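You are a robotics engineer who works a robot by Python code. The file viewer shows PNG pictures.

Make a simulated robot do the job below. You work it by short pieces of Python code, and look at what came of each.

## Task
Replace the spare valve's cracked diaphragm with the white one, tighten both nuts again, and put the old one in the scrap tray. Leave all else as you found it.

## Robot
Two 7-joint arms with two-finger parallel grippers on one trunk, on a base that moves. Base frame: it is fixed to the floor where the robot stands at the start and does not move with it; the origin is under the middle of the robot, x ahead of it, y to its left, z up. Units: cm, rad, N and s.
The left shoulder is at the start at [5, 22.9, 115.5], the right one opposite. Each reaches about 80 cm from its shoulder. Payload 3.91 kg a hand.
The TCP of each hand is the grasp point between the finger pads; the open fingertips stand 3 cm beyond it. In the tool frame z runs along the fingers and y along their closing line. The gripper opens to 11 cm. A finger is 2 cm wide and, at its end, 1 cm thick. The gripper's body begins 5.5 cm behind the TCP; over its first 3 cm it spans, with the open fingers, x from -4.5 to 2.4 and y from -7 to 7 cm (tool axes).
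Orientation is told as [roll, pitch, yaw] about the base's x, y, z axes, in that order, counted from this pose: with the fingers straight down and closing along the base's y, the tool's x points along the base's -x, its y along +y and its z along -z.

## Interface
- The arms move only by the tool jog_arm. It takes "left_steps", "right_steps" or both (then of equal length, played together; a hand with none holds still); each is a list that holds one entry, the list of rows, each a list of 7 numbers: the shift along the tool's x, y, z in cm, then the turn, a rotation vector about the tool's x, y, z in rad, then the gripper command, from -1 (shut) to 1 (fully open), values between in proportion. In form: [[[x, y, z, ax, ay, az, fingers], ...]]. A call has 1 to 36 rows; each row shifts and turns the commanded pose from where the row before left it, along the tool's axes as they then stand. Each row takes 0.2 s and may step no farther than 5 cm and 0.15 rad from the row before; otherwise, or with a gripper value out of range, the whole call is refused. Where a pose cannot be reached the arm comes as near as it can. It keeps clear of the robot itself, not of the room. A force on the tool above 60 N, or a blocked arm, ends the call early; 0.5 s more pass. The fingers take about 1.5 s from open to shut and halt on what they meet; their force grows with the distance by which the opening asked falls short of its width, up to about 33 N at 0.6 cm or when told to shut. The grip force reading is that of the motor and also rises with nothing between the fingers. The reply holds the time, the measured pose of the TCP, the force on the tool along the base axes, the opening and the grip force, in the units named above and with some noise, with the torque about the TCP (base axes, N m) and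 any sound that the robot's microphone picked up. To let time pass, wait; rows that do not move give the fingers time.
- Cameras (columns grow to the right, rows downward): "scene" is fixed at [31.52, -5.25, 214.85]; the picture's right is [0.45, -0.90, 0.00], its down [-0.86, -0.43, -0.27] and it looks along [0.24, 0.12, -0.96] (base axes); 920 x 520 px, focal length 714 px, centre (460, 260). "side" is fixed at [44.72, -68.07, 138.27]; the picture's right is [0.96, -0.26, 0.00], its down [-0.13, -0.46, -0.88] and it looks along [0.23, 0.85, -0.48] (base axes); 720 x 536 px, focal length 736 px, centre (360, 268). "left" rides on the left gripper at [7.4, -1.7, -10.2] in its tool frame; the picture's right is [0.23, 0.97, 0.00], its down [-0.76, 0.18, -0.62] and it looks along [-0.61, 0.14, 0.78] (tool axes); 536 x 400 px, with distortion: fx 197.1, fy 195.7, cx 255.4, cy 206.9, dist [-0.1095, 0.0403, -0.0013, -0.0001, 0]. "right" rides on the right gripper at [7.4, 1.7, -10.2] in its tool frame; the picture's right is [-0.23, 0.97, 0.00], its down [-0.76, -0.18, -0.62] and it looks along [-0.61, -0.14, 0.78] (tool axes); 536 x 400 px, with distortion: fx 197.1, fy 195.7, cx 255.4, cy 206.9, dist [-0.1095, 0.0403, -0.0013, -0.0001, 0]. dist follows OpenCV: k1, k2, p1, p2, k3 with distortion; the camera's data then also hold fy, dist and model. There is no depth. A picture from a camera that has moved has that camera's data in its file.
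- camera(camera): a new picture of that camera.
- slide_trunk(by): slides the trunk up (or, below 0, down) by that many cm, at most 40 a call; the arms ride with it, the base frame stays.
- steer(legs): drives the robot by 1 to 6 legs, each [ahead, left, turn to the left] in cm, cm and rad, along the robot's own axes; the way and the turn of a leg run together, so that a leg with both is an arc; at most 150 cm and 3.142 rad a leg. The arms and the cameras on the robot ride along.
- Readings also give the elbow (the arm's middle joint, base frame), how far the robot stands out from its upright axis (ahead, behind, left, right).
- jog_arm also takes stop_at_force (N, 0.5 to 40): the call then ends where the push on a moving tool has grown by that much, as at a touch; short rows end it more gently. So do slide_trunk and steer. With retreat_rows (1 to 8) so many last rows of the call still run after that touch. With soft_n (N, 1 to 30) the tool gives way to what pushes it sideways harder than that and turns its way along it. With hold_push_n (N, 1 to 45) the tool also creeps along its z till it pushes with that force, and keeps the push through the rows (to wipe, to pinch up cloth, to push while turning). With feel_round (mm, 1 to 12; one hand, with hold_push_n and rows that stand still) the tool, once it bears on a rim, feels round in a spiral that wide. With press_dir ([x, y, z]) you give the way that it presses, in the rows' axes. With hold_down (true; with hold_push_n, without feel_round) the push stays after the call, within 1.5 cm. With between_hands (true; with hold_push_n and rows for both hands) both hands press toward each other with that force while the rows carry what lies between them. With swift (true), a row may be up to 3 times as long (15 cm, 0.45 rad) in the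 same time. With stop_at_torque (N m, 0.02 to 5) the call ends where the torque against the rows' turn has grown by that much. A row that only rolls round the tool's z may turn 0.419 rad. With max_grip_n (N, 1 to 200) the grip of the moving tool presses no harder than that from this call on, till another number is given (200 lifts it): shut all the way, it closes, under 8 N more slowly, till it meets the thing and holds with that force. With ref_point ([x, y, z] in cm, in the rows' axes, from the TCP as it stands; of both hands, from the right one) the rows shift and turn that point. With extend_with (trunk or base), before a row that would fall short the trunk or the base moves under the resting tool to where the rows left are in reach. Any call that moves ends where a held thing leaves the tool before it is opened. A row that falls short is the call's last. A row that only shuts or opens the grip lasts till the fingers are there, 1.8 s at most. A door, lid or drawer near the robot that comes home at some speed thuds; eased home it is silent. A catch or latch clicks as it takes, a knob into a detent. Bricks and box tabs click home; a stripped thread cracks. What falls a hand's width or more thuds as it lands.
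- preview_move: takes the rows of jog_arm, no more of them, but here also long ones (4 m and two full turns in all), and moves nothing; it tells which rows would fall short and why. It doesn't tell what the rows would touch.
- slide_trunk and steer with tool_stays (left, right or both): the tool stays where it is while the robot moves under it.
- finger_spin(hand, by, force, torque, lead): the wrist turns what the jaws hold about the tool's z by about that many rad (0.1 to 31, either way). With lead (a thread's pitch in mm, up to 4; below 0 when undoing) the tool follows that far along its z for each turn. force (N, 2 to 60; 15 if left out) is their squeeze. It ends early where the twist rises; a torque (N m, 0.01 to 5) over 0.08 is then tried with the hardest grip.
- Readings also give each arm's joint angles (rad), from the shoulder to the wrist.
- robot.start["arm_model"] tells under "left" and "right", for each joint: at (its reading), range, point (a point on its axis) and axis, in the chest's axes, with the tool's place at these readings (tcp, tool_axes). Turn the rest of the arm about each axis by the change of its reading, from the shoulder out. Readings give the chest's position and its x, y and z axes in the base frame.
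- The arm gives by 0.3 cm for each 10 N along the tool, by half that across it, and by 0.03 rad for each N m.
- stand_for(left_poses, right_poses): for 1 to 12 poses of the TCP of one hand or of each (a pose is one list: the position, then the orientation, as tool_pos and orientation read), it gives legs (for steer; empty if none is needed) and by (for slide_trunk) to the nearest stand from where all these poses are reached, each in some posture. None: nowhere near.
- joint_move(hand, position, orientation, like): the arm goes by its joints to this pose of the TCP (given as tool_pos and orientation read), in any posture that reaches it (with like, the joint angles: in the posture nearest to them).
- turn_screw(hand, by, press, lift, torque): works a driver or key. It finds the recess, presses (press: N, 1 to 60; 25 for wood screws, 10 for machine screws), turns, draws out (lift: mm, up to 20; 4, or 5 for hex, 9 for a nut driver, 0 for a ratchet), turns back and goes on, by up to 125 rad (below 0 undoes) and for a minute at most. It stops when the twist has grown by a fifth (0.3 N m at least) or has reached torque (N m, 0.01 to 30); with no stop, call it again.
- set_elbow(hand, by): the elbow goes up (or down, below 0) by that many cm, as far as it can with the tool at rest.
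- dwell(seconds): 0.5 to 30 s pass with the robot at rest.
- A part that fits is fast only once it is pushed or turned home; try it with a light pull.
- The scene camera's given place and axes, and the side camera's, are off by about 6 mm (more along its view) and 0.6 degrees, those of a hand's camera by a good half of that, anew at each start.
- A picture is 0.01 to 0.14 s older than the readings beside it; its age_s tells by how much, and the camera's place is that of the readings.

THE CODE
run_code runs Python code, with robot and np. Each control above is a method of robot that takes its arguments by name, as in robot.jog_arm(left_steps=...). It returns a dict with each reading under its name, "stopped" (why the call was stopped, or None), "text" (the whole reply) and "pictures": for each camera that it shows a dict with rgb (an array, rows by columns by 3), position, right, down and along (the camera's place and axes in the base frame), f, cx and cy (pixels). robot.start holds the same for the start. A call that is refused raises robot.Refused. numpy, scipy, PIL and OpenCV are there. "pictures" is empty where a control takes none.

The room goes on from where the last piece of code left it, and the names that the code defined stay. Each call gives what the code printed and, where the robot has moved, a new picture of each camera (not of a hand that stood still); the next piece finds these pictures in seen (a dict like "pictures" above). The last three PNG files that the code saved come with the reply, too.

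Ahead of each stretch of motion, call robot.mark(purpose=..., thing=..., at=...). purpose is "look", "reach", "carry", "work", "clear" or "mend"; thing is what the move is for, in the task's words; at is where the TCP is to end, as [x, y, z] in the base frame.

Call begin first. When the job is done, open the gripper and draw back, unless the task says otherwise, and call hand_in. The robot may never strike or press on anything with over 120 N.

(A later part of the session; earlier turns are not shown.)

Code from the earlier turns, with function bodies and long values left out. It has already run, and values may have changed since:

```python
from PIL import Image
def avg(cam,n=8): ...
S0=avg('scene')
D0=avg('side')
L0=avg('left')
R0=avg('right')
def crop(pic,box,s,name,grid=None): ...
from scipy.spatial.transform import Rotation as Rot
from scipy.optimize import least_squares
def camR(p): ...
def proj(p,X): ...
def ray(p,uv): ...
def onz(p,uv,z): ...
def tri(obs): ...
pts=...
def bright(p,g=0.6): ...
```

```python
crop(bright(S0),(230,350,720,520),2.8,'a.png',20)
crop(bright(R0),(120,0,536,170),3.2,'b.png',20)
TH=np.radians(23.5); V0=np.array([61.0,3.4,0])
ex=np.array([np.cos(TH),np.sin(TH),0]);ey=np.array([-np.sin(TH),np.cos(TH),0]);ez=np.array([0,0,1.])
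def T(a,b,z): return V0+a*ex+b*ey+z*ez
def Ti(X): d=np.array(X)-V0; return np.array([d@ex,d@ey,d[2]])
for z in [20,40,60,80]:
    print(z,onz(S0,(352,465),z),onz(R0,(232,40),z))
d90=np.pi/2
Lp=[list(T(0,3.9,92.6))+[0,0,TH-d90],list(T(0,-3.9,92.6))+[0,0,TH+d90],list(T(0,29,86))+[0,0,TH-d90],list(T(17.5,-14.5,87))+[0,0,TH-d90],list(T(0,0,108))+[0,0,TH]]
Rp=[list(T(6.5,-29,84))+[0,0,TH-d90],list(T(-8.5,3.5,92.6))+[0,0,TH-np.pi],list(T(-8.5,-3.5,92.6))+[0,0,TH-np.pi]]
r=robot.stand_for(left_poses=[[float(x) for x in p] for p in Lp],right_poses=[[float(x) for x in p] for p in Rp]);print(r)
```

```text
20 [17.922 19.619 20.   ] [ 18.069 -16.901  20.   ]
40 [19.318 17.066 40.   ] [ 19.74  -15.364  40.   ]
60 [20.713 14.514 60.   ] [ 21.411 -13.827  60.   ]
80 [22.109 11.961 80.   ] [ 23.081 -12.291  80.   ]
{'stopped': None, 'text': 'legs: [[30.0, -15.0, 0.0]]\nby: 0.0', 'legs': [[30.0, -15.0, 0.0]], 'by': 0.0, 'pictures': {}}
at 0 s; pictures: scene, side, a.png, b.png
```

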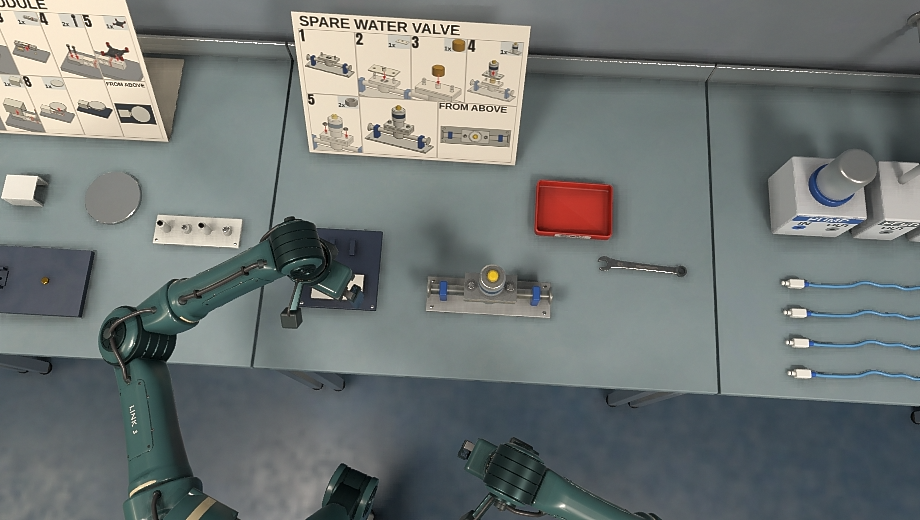

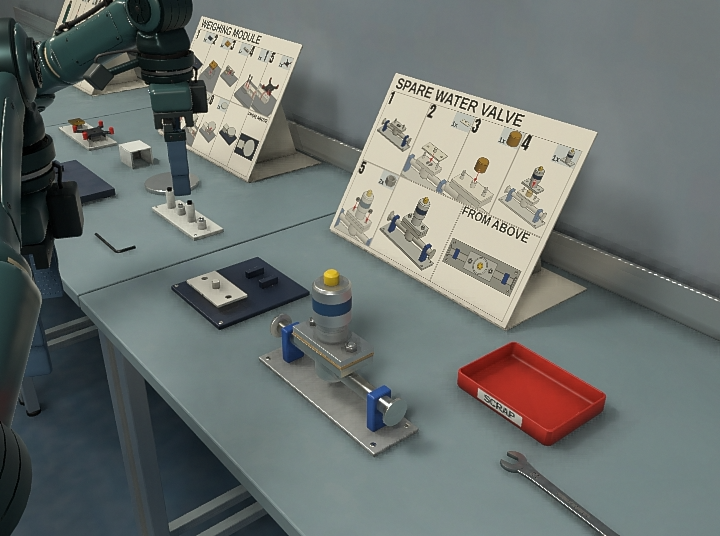

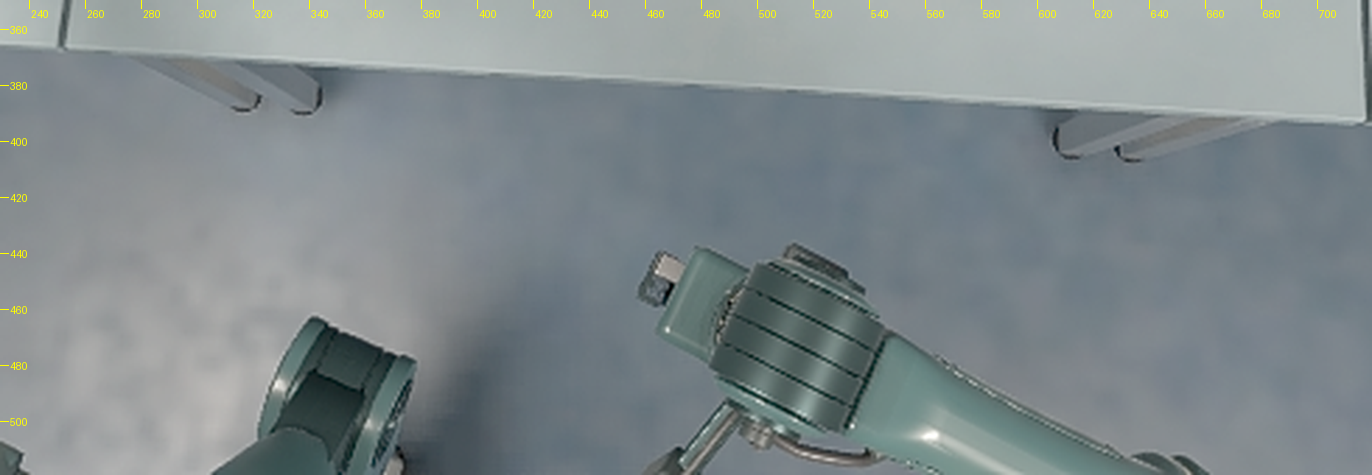

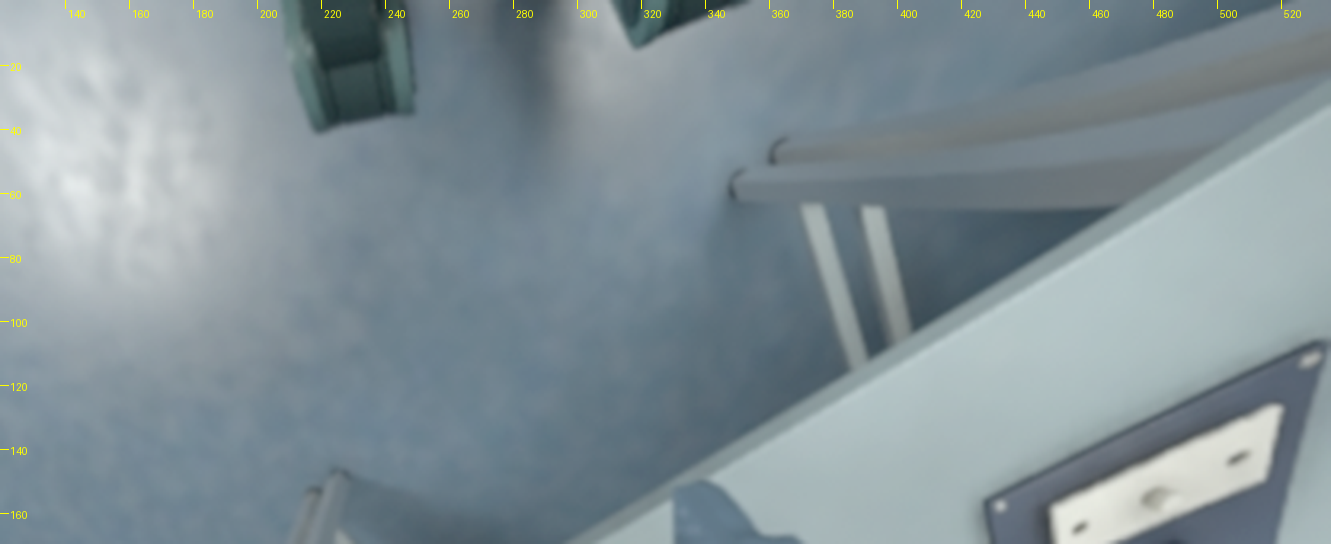

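```python
AM=robot.start['arm_model']
def fk(h,q):
    m=AM[h];R=np.eye(3);t=np.zeros(3);el=None
    for i in range(7):
        a=np.array(m['axis'][i]);a=a/np.linalg.norm(a);p=np.array(m['point'][i])
        if i==3: el=R@p+t
        Ri=Rot.from_rotvec(a*(q[i]-m['at'][i])).as_matrix()
        t=R@(p-Ri@p)+t;R=R@Ri
    return R@np.array(m['tcp'])+t,R@np.array(m['tool_axes']).T,el
R00=np.diag([-1.,1,-1])
def Rori(o): return Rot.from_euler('xyz',o).as_matrix()@R00
def Rz(a): return Rot.from_rotvec([0,0,a]).as_matrix()
def ik(h,p,R,q0,chest,head):
    pc=Rz(-head)@(np.array(p)-chest);Rc=Rz(-head)@R
    rg=np.array(AM[h]['range']);q0=np.clip(q0,rg[:,0]+1e-3,rg[:,1]-1e-3)
    def f(q):
        a,b,_=fk(h,q);return np.r_[a-pc,20*Rot.from_matrix(b@Rc.T).as_rotvec(),0.05*(q-q0)]
    s=least_squares(f,q0,bounds=(rg[:,0],rg[:,1]));return s.x,np.linalg.norm(s.fun[:6]),Rz(head)@fk(h,s.x)[2]+chest
for st in [(-40,-9),(-38,-7)]:
  for cz in [115.5,121]:
    chest=T(st[0],st[1],cz);print('stand',st,cz)
    for h,ps in (('left',Lp),('right',Rp)):
        q=np.array(AM[h]['at'])
        for p in ps:
            q1,e,el=ik(h,p[:3],Rori(p[3:]),np.array(AM[h]['at']),chest,TH)
            print(h,Ti(p[:3]),round(np.degrees(p[5]-TH)),q1,round(e,2),Ti(el))
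```

```text
stand (-40, -9) 115.5
left [ 0.   3.9 92.6] -90 [ 1.172  0.656 -1.234  1.989  1.315 -1.771 -0.318] 0.0 [-11.047  31.322 106.121]
left [-0.  -3.9 92.6] 90 [ 0.983  0.321 -1.028  1.87   1.089 -2.007  2.855] 0.0 [-9.492 22.066 99.755]
left [-0. 29. 86.] -90 [ 0.952  1.287 -1.186  1.866  1.35  -1.416 -1.007] 0.0 [-26.049  43.148 110.052]
left [ 17.5 -14.5  87. ] -90 [ 1.333 -0.283 -1.326  0.434  1.194 -1.492 -0.867] 0.0 [ -6.473   3.39  109.098]
left [  0.   0. 108.] 0 [ 1.493  0.472 -1.1    1.873  1.636 -2.007  1.399] 0.0 [ -6.587  26.399 114.198]
right [  6.5 -29.   84. ] -90 [ 1.04   0.733 -1.246  1.692 -1.959  1.571 -0.676] 0.0 [-13.72  -51.238 103.757]
right [-8.5  3.5 92.6] -180 [ 1.004 -0.19  -1.223  1.648 -2.151  2.007  1.604] 0.0 [ -9.257 -24.197  99.923]
right [-8.5 -3.5 92.6] -180 [ 1.017  0.036 -1.223  1.888 -2.046  2.007  1.645] 0.0 [ -8.236 -31.136  99.758]
stand (-40, -9) 121
left [ 0.   3.9 92.6] -90 [ 1.103  0.663 -1.327  1.948  1.212 -1.652 -0.346] 0.0 [-11.908  31.455 109.873]
left [-0.  -3.9 92.6] 90 [ 0.781  0.278 -0.954  1.83   0.856 -1.999  2.716] 0.0 [-12.868  20.839 100.33 ]
left [-0. 29. 86.] -90 [ 0.886  1.236 -1.258  1.788  1.281 -1.289 -1.013] 0.0 [-25.328  42.555 113.888]
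left [ 17.5 -14.5  87. ] -90 [ 1.286 -0.401 -1.503  0.159  1.349 -1.33  -0.993] 0.3 [ -8.323  -0.05  113.32 ]
left [  0.   0. 108.] 0 [ 1.306  0.469 -1.065  1.926  1.469 -2.007  1.373] 0.0 [ -7.291  26.359 114.501]
right [  6.5 -29.   84. ] -90 [ 0.956  0.698 -1.279  1.602 -2.035  1.465 -0.711] 0.0 [-14.263 -50.36  107.075]
right [-8.5  3.5 92.6] -180 [ 0.784 -0.199 -1.183  1.608 -2.417  2.007  1.447] 0.0 [-13.264 -23.949 100.288]
right [-8.5 -3.5 92.6] -180 [ 0.81   0.033 -1.197  1.848 -2.289  2.007  1.498] 0.0 [-12.019 -31.068 100.123]
stand (-38, -7) 115.5
left [ 0.   3.9 92.6] -90 [ 1.17   0.612 -1.252  2.041  1.311 -1.784 -0.223] 0.0 [ -8.396  32.172 105.748]
left [-0.  -3.9 92.6] 90 [ 0.992  0.281 -1.074  1.903  1.101 -2.007  2.945] 0.0 [-7.133 22.802 99.735]
left [-0. 29. 86.] -90 [ 0.945  1.31  -1.207  1.972  1.333 -1.407 -0.919] 0.0 [-24.647  45.376 110.342]
left [ 17.5 -14.5  87. ] -90 [ 1.314 -0.264 -1.348  0.565  1.195 -1.513 -0.759] 0.0 [ -4.429   5.928 108.465]
left [  0.   0. 108.] 0 [ 1.494  0.419 -1.101  1.915  1.655 -2.007  1.497] 0.0 [ -3.975  26.901 114.164]
right [  6.5 -29.   84. ] -90 [ 1.011  0.822 -1.237  1.783 -1.953  1.559 -0.671] 0.0 [-13.608 -51.324 104.114]
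right [-8.5  3.5 92.6] -180 [ 1.011 -0.126 -1.261  1.776 -2.09   2.007  1.695] 0.0 [ -6.815 -24.116  99.829]
right [-8.5 -3.5 92.6] -180 [ 1.016  0.097 -1.246  2.005 -2.006  2.007  1.717] 0.0 [ -6.287 -31.02   99.693]
stand (-38, -7) 121
left [ 0.   3.9 92.6] -90 [ 1.1    0.623 -1.351  1.999  1.199 -1.666 -0.255] 0.0 [ -9.341  32.399 109.456]
left [-0.  -3.9 92.6] 90 [ 0.781  0.243 -1.004  1.863  0.858 -2.007  2.798] 0.0 [-10.763  21.722 100.099]
left [-0. 29. 86.] -90 [ 0.879  1.258 -1.286  1.892  1.25  -1.281 -0.92 ] 0.0 [-23.882  44.804 114.17 ]
left [ 17.5 -14.5  87. ] -90 [ 1.241 -0.363 -1.355  0.336  1.155 -1.388 -0.868] 0.0 [ -6.087   3.079 112.25 ]
left [  0.   0. 108.] 0 [ 1.312  0.42  -1.084  1.968  1.486 -2.007  1.471] 0.0 [ -4.699  26.928 114.469]
right [  6.5 -29.   84. ] -90 [ 0.923  0.785 -1.27   1.693 -2.035  1.453 -0.704] 0.0 [-14.085 -50.462 107.431]
right [-8.5  3.5 92.6] -180 [ 0.8   -0.122 -1.241  1.737 -2.34   2.007  1.545] 0.0 [-10.648 -24.236 100.191]
right [-8.5 -3.5 92.6] -180 [ 0.809  0.103 -1.233  1.964 -2.248  2.007  1.57 ] 0.0 [-10.094 -31.222 100.066]
at 0 s; pictures: none, as the robot has not moved
```

```python
LOG=[]
ST={'r':robot.start}
def show(r,h=None):
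    ST['r']=r
    s=f"t={r['t']} stopped={r['stopped']}"
    for k in ([h] if h else ['left','right']):
        o=np.array(r[k+'_orientation'])
        s+=f"\n {k}: T{Ti(r[k+'_tool_pos'])} rpy {o[0]:.3f} {o[1]:.3f} yawT {np.degrees(o[2]-TH):.1f} F{r[k+'_force']} M{r[k+'_torque']} w={r[k+'_grip_width']} gf={r[k+'_grip_force']} q={r[k+'_joint angles']}"
    print(s)
robot.mark(purpose='reach',thing='wrench and spare valve (stand at the bench)',at=[float(x) for x in T(-5.5,-19.4,106.9)])
r=robot.steer(legs=[[24.05,-25.4,0.413]]);print(r['text']);show(r)
```

```text
t: 2.9
left_tool_pos: [60.26, 24.15, 104.75]
left_orientation: [0.0, 0.001, 0.432]
left_force: [-0.4, 0.2, -0.1]
left_torque: [0.0, -0.03, 0.01]
left_grip_width: 11.0
left_grip_force: 0.0
left_joint angles: [1.312, 0.857, -0.951, 1.731, 1.461, -2.011, 0.798]
left_elbow: [34.3, 32.19, 110.98]
right_tool_pos: [64.42, -16.0, 106.85]
right_orientation: [0.001, 0.0, 0.433]
right_force: [0.3, -0.2, -0.5]
right_torque: [0.01, -0.03, 0.0]
right_grip_width: 11.0
right_grip_force: 0.0
right_joint angles: [1.475, 0.588, -1.089, 2.154, -1.395, 1.97, -1.56]
right_elbow: [74.29, -41.53, 113.98]
trunk travel left (down, up): [-37.5, 12.8]
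robot x, y, heading: [29.38, -19.82, 0.428]
stands out: [51.3, 29.5, 52.6, 45.5]
chest position: [29.33, -19.89, 115.45]
chest axes: [[0.9077, 0.4197, 0.0005], [-0.4197, 0.9077, 0.0002], [-0.0003, -0.0004, 1.0]]
t=2.9 stopped=None
 left: T[  7.595  19.324 104.75 ] rpy 0.000 0.001 yawT 1.3 F[-0.4, 0.2, -0.1] M[0.0, -0.03, 0.01] w=11.0 gf=0.0 q=[1.312, 0.857, -0.951, 1.731, 1.461, -2.011, 0.798]
 right: T[ -4.599 -19.155 106.85 ] rpy 0.001 0.000 yawT 1.3 F[0.3, -0.2, -0.5] M[0.01, -0.03, 0.0] w=11.0 gf=0.0 q=[1.475, 0.588, -1.089, 2.154, -1.395, 1.97, -1.56]
at 3 s; pictures: scene, right, left, side
```

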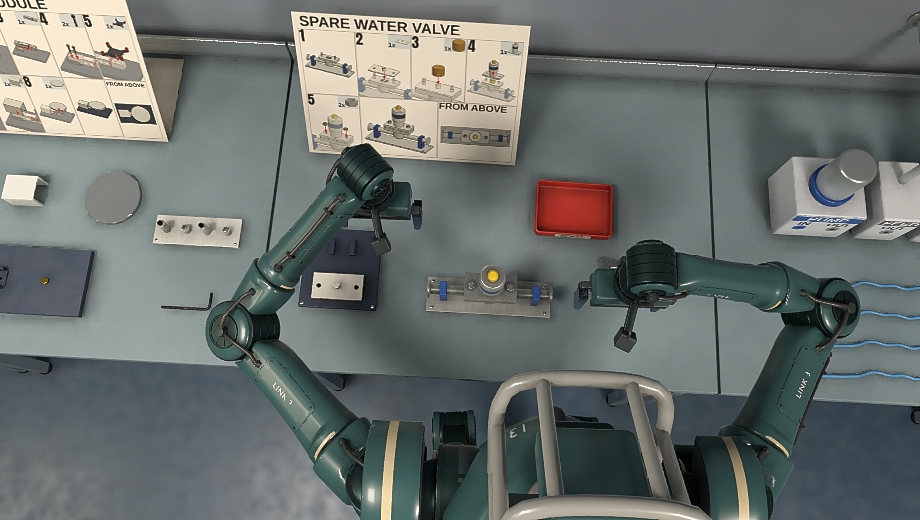

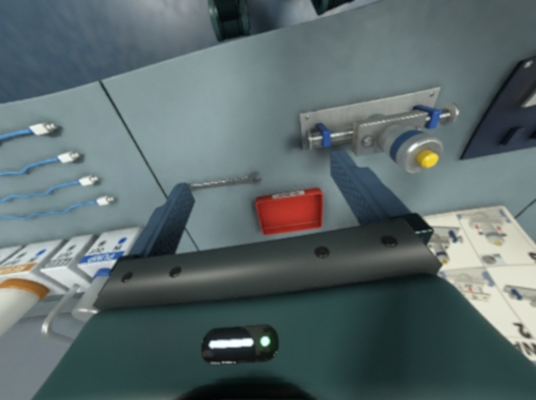

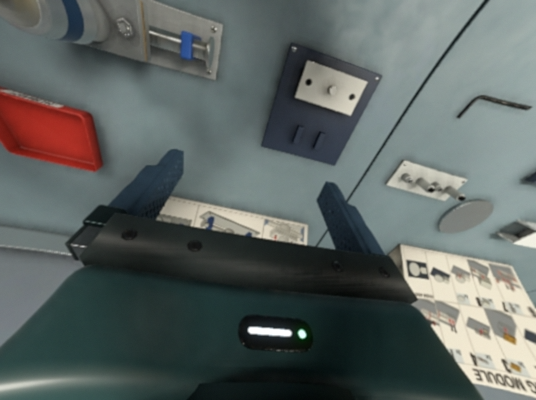

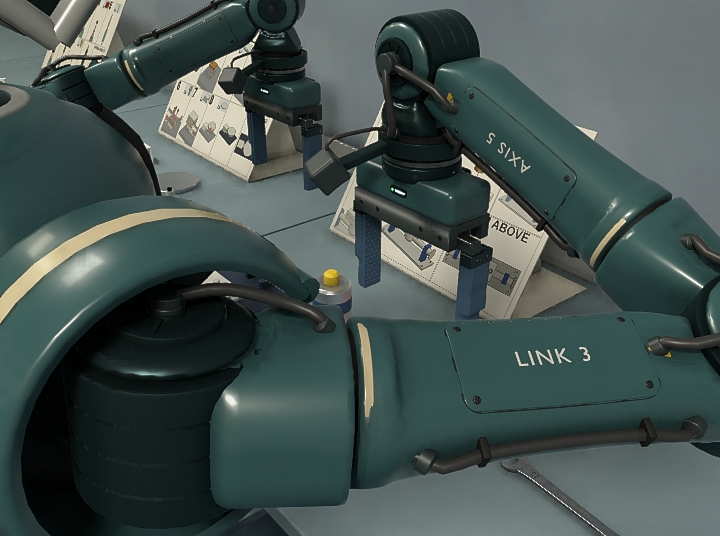

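```python
S1=avg('scene');D1=avg('side');L1=avg('left',12);R1=avg('right',12)
print(L1['position'],R1['position'])
crop(bright(L1,.8),(90,0,230,90),10,'a.png',10)
crop(bright(R1,.9),(290,75,470,185),8,'b.png',10)
crop(bright(L1,.8),(255,35,390,170),8,'c.png',10)
```

```text
[ 54.19  19.55 114.85] [ 57.04 -17.46 117.12]
at 3 s; pictures: a.png, b.png, c.png
```

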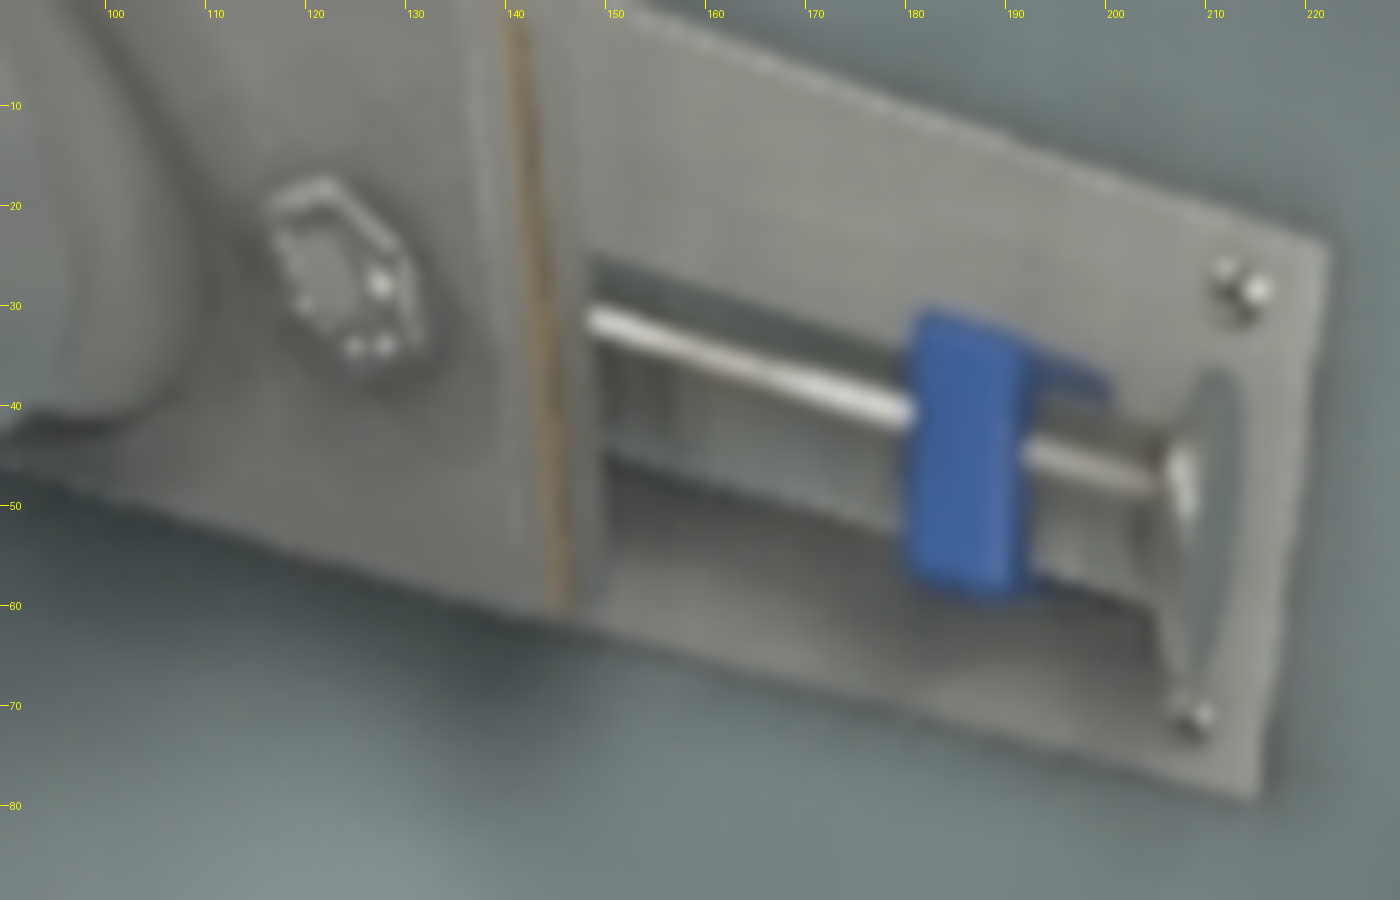

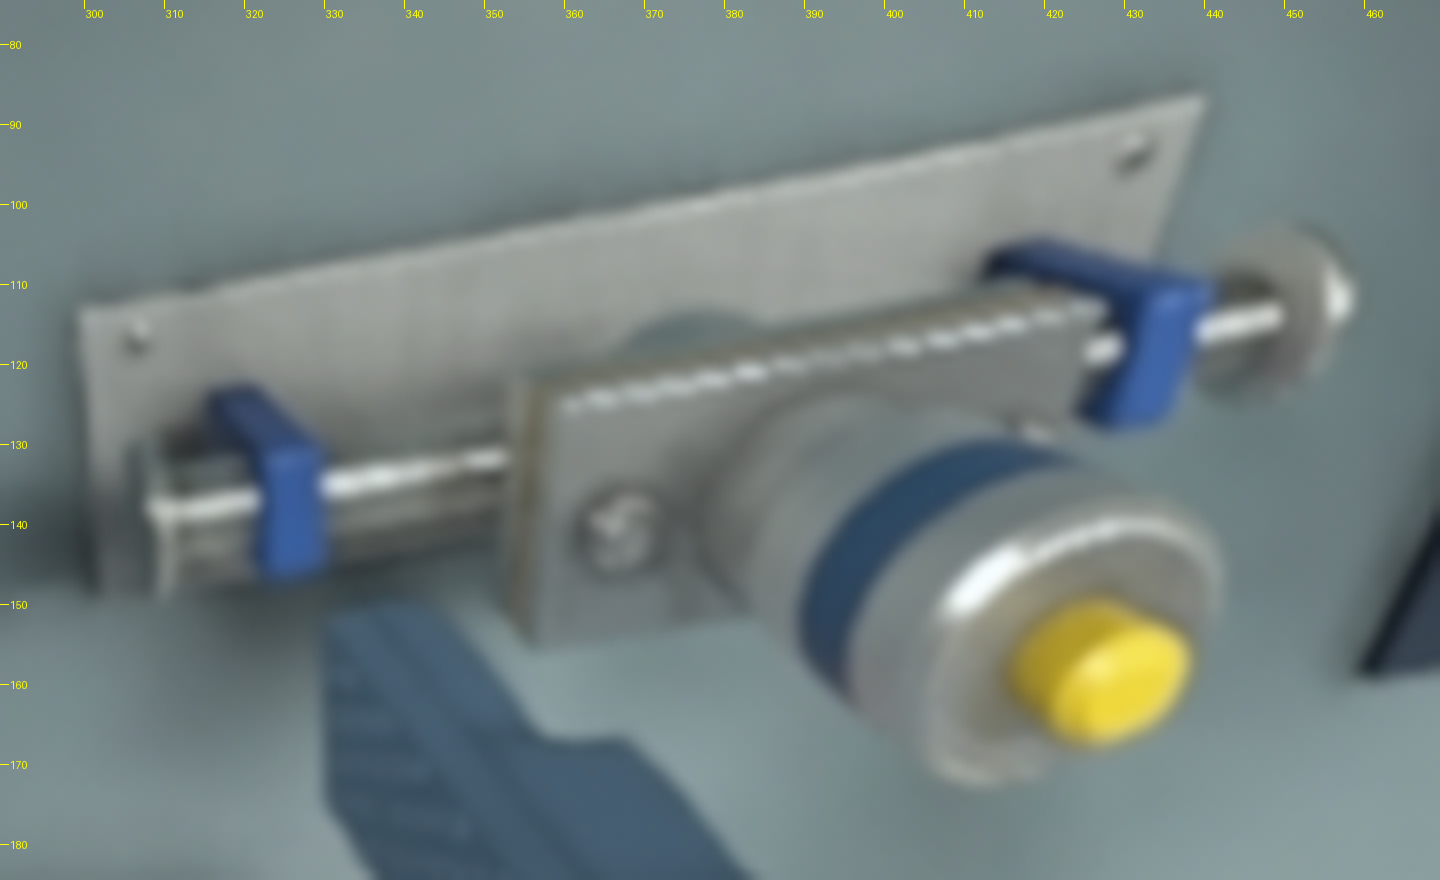

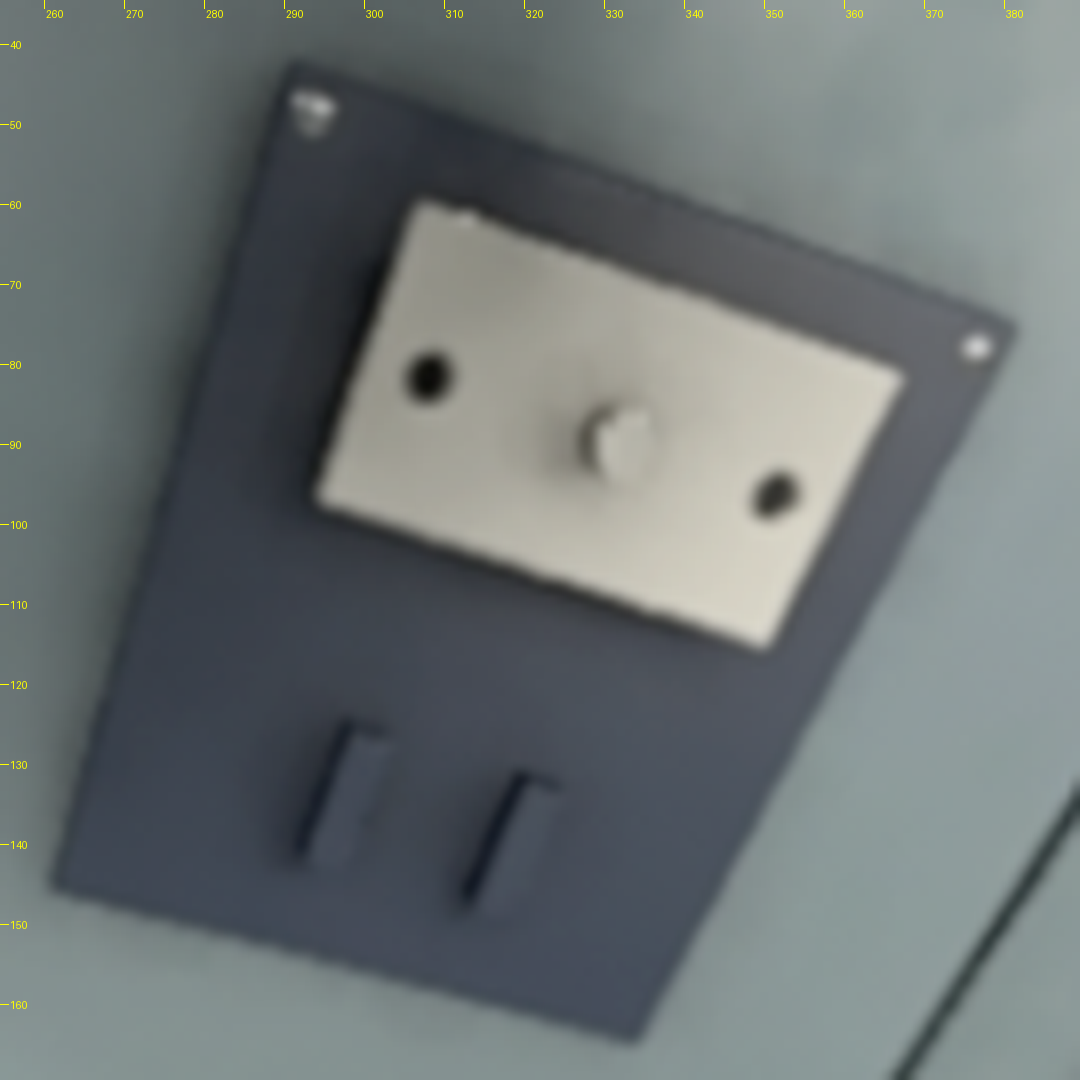

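```python
crop(bright(S1,.9),(290,225,390,320),11,'a.png',10)
crop(bright(D0,.9),(165,250,315,335),9,'b.png',10)
crop(bright(R0,.9),(420,100,536,210),10,'c.png',10)
```

```text
at 3 s; pictures: a.png, b.png, c.png
```

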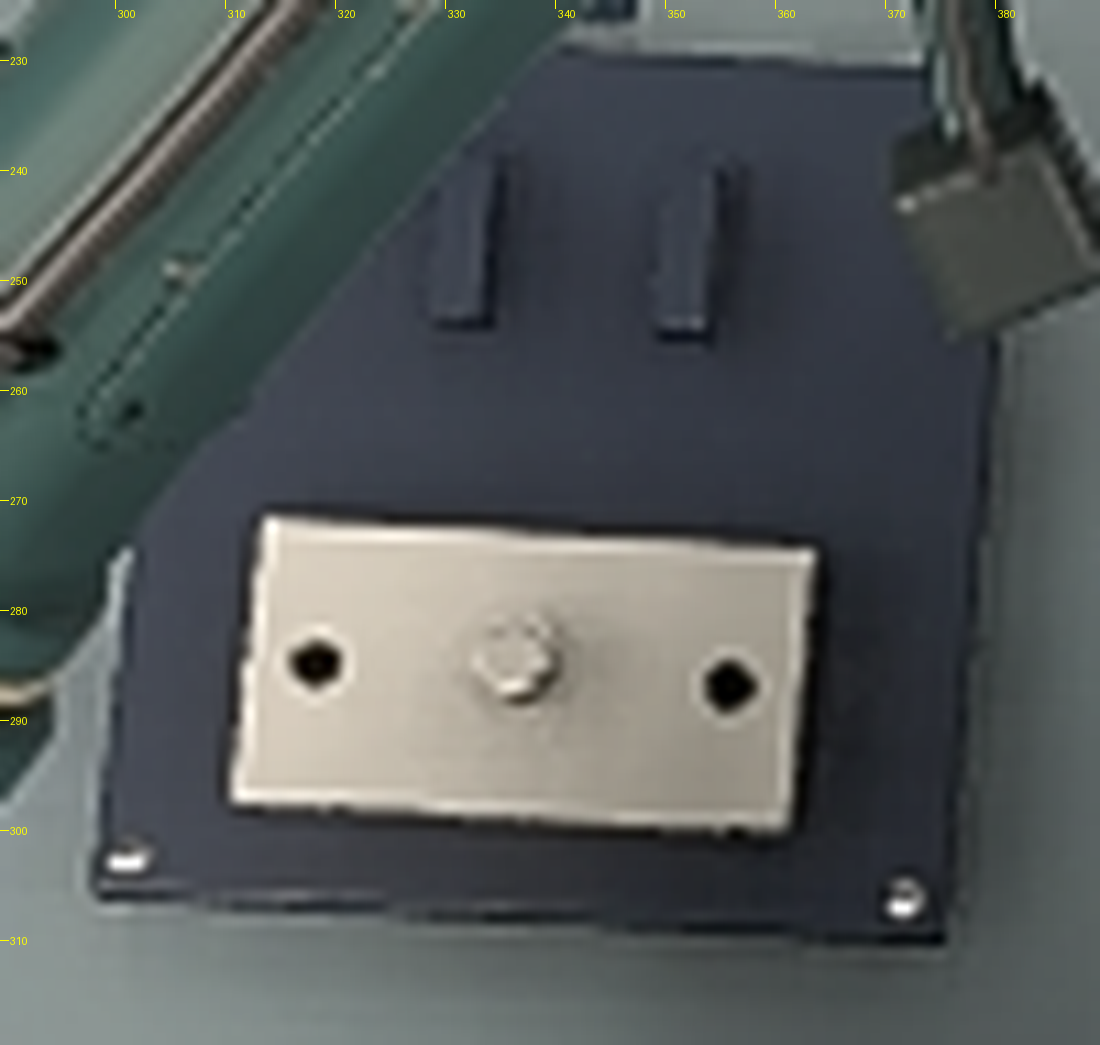

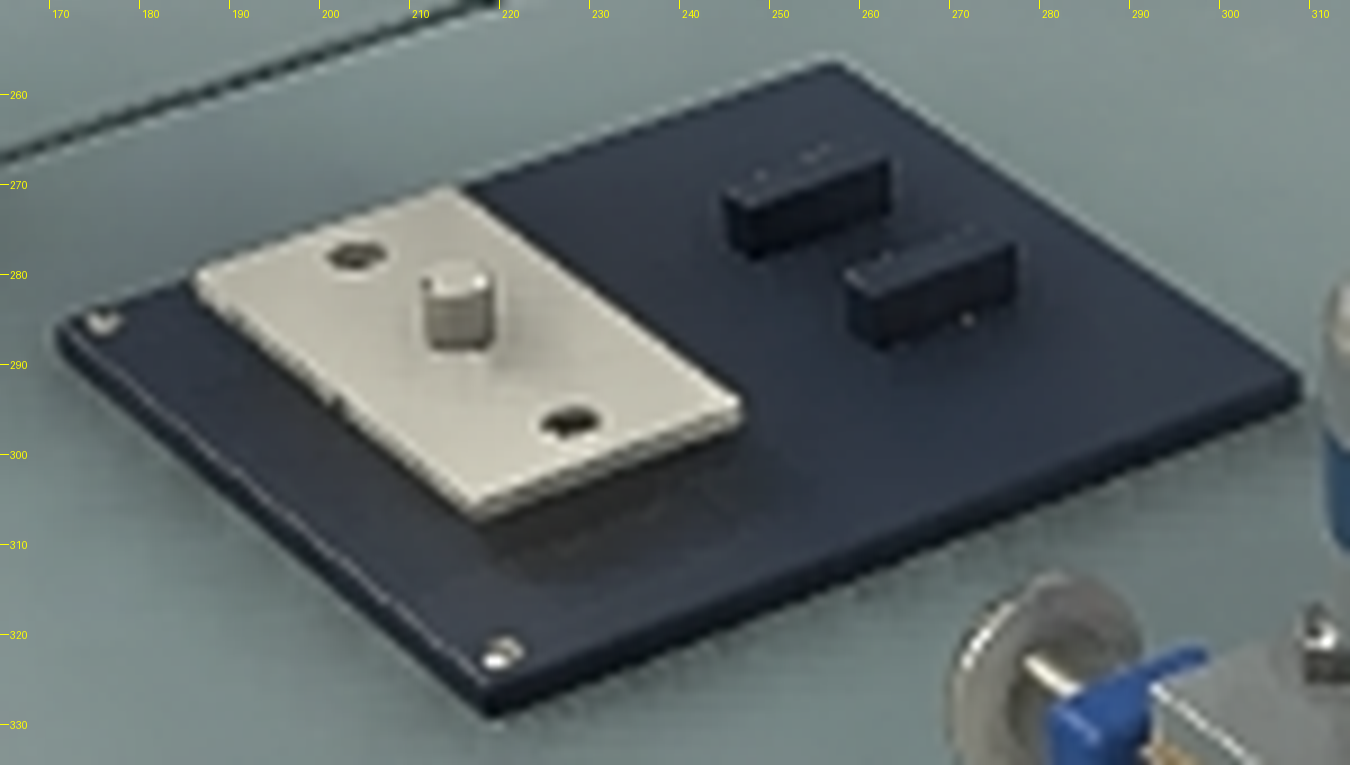

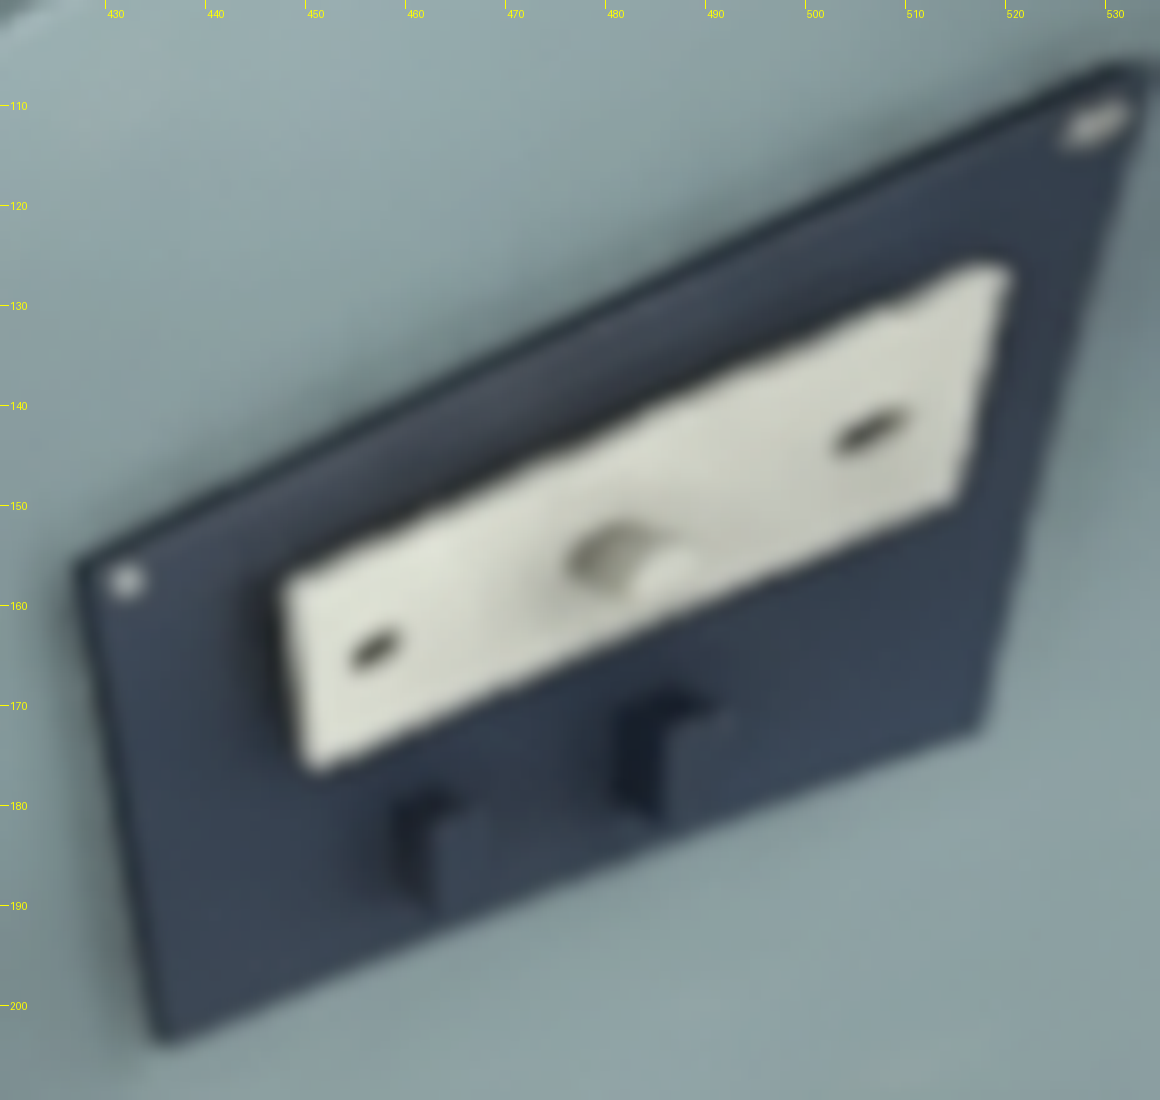

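```python
def px(box,s,X,Y): return (box[0]+X/s-.5,box[1]+Y/s-.5)
PICS={'S0':(S0,'scene'),'S1':(S1,'scene'),'D0':(D0,'side'),'D1':(D1,'side'),'L0':(L0,'left'),'L1':(L1,'left'),'R0':(R0,'right'),'R1':(R1,'right')}
OBS=[]
def add(pn,box,s,d,sig=0.4):
    for k,(X,Y) in d.items(): OBS.append((pn,k,px(box,s,X,Y),sig))
add('S0',(415,245),9,dict(bNL=(98,592),bNR=(1216,655),bFL=(116,283),bFR=(1220,338),hNL=(150,556),hNR=(1163,611),hFR=(1167,375),hFL=(164,324),yel=(701,275),sL=(506,363),sR=(860,383),fNL=(440,488),fNR=(916,510),fFR=(920,270),fFL=(451,250)))
add('D0',(250,260),6.5,dict(bNL=(58,632),bNR=(808,1262),bFR=(1095,1098),hNL=(117,639),hNR=(799,1199),hFR=(1019,1077),yel=(530,80),sR=(655,545),fNL=(281,430),fNR=(594,663),fFR=(805,565)))
add('L0',(0,120),7,dict(bNL=(1213,128),bNR=(468,293),hNL=(1183,171),hNR=(517,317),yel=(440,715)),.5)
add('L1',(90,0),10,dict(bNL=(1330,243),bFL=(1258,802),hNL=(1238,292),hFL=(1195,718),sL=(325,272)),.5)
add('R1',(290,75),8,dict(bNR=(78,309),bNL=(1207,93),hNR=(139,338),hNL=(1133,155),yel=(1122,682),sR=(625,533)),.5)
add('L1',(255,35),8,dict(dh1=(429,377),dh2=(775,495),dst=(622,445),dNR=(417,198),dNL=(907,374),dFL=(768,653),dFR=(313,500),pR=(313,110),pL=(976,346)))
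add('L0',(215,95),10,dict(dh1=(346,510),dh2=(764,440),dst=(557,497),dNR=(242,376),dNL=(832,271),dFL=(848,573),dFR=(309,662),pR=(128,325),pL=(926,185)))
add('S1',(290,225),11,dict(dh1=(730,686),dh2=(316,663),dst=(513,660),dNR=(791,832),dNL=(230,800),dFL=(263,516),dFR=(818,548),pR=(904,897),pL=(128,855)))
add('D0',(165,250),9,dict(dh1=(570,425),dh2=(356,258),dst=(458,278),dNR=(478,503),dNL=(192,274),dFL=(450,185),dFR=(745,402),pR=(503,652),pL=(103,319)))
add('R0',(420,100),10,dict(dh1=(376,650),dh2=(870,432),pR=(126,581),pL=(1095,124),dFL=(957,499),dFR=(310,775)),.6)
add('S0',(580,230),10,dict(wring=(1017,412),wj1=(180,312),wj2=(190,378)))
add('D0',(480,430),8,dict(wj1=(216,178),wj2=(170,232)))
KNOWN={}
def toolpt(r,h,p): return np.array(r[h+'_tool_pos'])+Rori(r[h+'_orientation'])@np.array(p,float)
KNOWN['k1']=toolpt(robot.start,'left',(1,-6.5,3));KNOWN['k2']=toolpt(robot.start,'left',(-1,-6.5,3))
KNOWN['k3']=toolpt(robot.start,'right',(-1,5.5,3));KNOWN['k4']=toolpt(robot.start,'right',(-1,-6.5,3))
add('D0',(110,40),7,dict(k1=(452,1090),k2=(568,1083)),.8);add('D0',(0,280),7,dict(k3=(441,117),k4=(358,655)),.8)
CAL={c:np.zeros(6) for c in ['scene','side','left','right']}
def corr(p,c,d=None,e=None):
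    d=CAL[c] if d is None else d
    if e is not None: d=d+e
    q=dict(p);M=camR(p);q['position']=p['position']+M.T@d[:3]
    M2=Rot.from_rotvec(d[3:]).as_matrix().T@M;q['right'],q['down'],q['along']=M2;return q
LM={}
EXTRA=[]
def BA(verbose=True):
    names=sorted({o[1] for o in OBS if o[1] not in KNOWN})
    names=[n for n in names if len({o[0] for o in OBS if o[1]==n})>1]
    cams=list(CAL);hp=[k for k,v in PICS.items() if v[1] in('left','right') and any(o[0]==k for o in OBS)]
    x0=[CAL[c] for c in cams]+[np.zeros(6)]*len(hp)+[LM[n] if n in LM else tri([(PICS[o[0]][0],o[2]) for o in OBS if o[1]==n])[0] for n in names]
    x0=np.concatenate(x0);n0=24+6*len(hp)
    ob=[o for o in OBS if o[1] in names or o[1] in KNOWN]
    by={}
    for o in ob: by.setdefault(o[0],[]).append(o)
    def f(x,det=False):
        cal={c:x[6*i:6*i+6] for i,c in enumerate(cams)};E={k:x[24+6*i:30+6*i] for i,k in enumerate(hp)}
        lm={n:x[n0+3*i:n0+3*i+3] for i,n in enumerate(names)};lm.update(KNOWN);res=[];dd=[]
        for pn,os_ in by.items():
            p,c=PICS[pn];q=corr(p,c,cal[c],E.get(pn))
            e=proj(q,[lm[o[1]] for o in os_])-np.array([o[2] for o in os_])
            res.append((e/np.array([[o[3]] for o in os_])).ravel());dd+=[(pn,o[1],a) for o,a in zip(os_,e)]
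        for c in cams:
            s=(np.array([.5,.5,.9,.009,.009,.009]) if c in('scene','side') else np.array([.3,.3,.45,.005,.005,.005]));res.append(cal[c]/s)
        for k in hp: res.append(E[k]/np.array([.04]*3+[.001]*3))
        for g in EXTRA: res.append(np.atleast_1d(g(cal,lm)))
        return (cal,lm,dd,E) if det else np.concatenate(res)
    s=least_squares(f,x0,loss='soft_l1',f_scale=2,x_scale='jac')
    cal,lm,dd,E=f(s.x,True);CAL.update(cal);LM.update(lm)
    C=np.sqrt(np.diag(np.linalg.inv(s.jac.T@s.jac)))
    if verbose:
        for i,c in enumerate(cams): print(c,cal[c],'+-',C[6*i:6*i+6])
        for i,n in enumerate(names): print(n,Ti(lm[n]),C[n0+3*i:n0+3*i+3])
        print('rms',np.sqrt(np.mean([a@a for _,_,a in dd])),[(p,n,a.round(1)) for p,n,a in dd if a@a>.7])
    return E
E=BA()
from PIL import ImageDraw
def overlay(p,box,s,name,lines,g=.7,grid=10):
    crop(bright(p,g),box,s,name,grid);im=Image.open(name).convert('RGB');d=ImageDraw.Draw(im)
    for L in lines:
        col=(255,0,0)
        if isinstance(L,tuple): L,col=L
        L=np.array(L,float)
        if len(L)>1: L=np.concatenate([np.linspace(a,b,6) for a,b in zip(L[:-1],L[1:])])
        uv=(proj(p,L)-np.array(box[:2])+.5)*s
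        if len(L)>1: d.line([tuple(u) for u in uv],fill=col)
        else: u=uv[0];d.line([(u[0]-5,u[1]),(u[0]+5,u[1])],fill=col);d.line([(u[0],u[1]-5),(u[0],u[1]+5)],fill=col)
    im.save(name)
def fingers(r,h,w=None):
    w=(r[h+'_grip_width'] if w is None else w)/2;Ls=[]
    for sg in(1,-1):
        Ls.append([toolpt(r,h,p) for p in[(1,sg*w,-3),(1,sg*w,3),(-1,sg*w,3),(-1,sg*w,-3)]])
        Ls.append([toolpt(r,h,p) for p in[(1,sg*w,3),(1,sg*(w+1),3),(1,sg*(w+1),0.3)]])
    return Ls
r1=ST['r']
overlay(corr(R1,'right'),(130,135,410,265),5,'a.png',fingers(r1,'right'))
overlay(corr(L1,'left'),(110,135,390,265),5,'b.png',fingers(r1,'left'))
overlay(corr(D1,'side'),(230,80,510,330),5,'c.png',fingers(r1,'left')+fingers(r1,'right'))
```

```text
scene [-0.228 -0.432  0.2    0.    -0.    -0.006] +- [0.417 0.417 0.4   0.003 0.003 0.003]
side [-0.216  0.344  0.616  0.001  0.008 -0.002] +- [0.222 0.203 0.282 0.003 0.002 0.003]
left [ 0.047  0.126 -0.445  0.001 -0.002 -0.002] +- [0.148 0.132 0.167 0.004 0.003 0.003]
right [-0.052 -0.042 -0.234 -0.     0.002 -0.002] +- [0.188 0.158 0.182 0.004 0.003 0.003]
bFL [ 4.082 12.191 80.628] [0.136 0.157 0.457]
bFR [  4.186 -11.551  80.459] [0.151 0.199 0.209]
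bNL [-2.712 12.138 80.604] [0.097 0.157 0.133]
bNR [ -2.7   -11.667  80.627] [0.13  0.185 0.177]
dFL [ 3.281 33.99  82.44 ] [0.098 0.145 0.153]
dFR [ 3.236 24.25  82.512] [0.095 0.143 0.142]
dNL [-1.824 33.998 82.4  ] [0.096 0.143 0.147]
dNR [-1.814 24.262 82.449] [0.093 0.144 0.135]
dh1 [ 0.688 25.541 82.43 ] [0.093 0.142 0.137]
dh2 [ 0.688 32.716 82.421] [0.094 0.142 0.145]
dst [ 0.702 29.094 83.566] [0.092 0.141 0.141]
fFR [ 3.182 -4.502 88.639] [0.12  0.186 0.169]
fNL [-1.802  4.897 88.781] [0.096 0.177 0.143]
fNR [-1.757 -4.626 88.767] [0.109 0.186 0.159]
hFL [ 3.198 11.105 80.694] [0.129 0.158 0.407]
hFR [  3.313 -10.446  80.668] [0.144 0.195 0.202]
hNL [-1.903 11.024 80.696] [0.099 0.157 0.135]
hNR [ -1.889 -10.487  80.789] [0.129 0.184 0.176]
pL [-2.65  35.851 80.983] [0.097 0.146 0.148]
pR [-2.603 22.338 80.912] [0.095 0.146 0.133]
sL [ 0.671  3.726 89.424] [0.111 0.167 0.212]
sR [ 0.62  -3.374 89.554] [0.108 0.181 0.159]
wj1 [  9.053 -20.722  80.609] [0.186 0.205 0.241]
wj2 [  7.799 -20.97   80.519] [0.185 0.207 0.241]
yel [ 0.64   0.228 97.375] [0.094 0.17  0.135]
rms 0.3176374102111519 []
at 3 s; pictures: a.png, b.png, c.png
```

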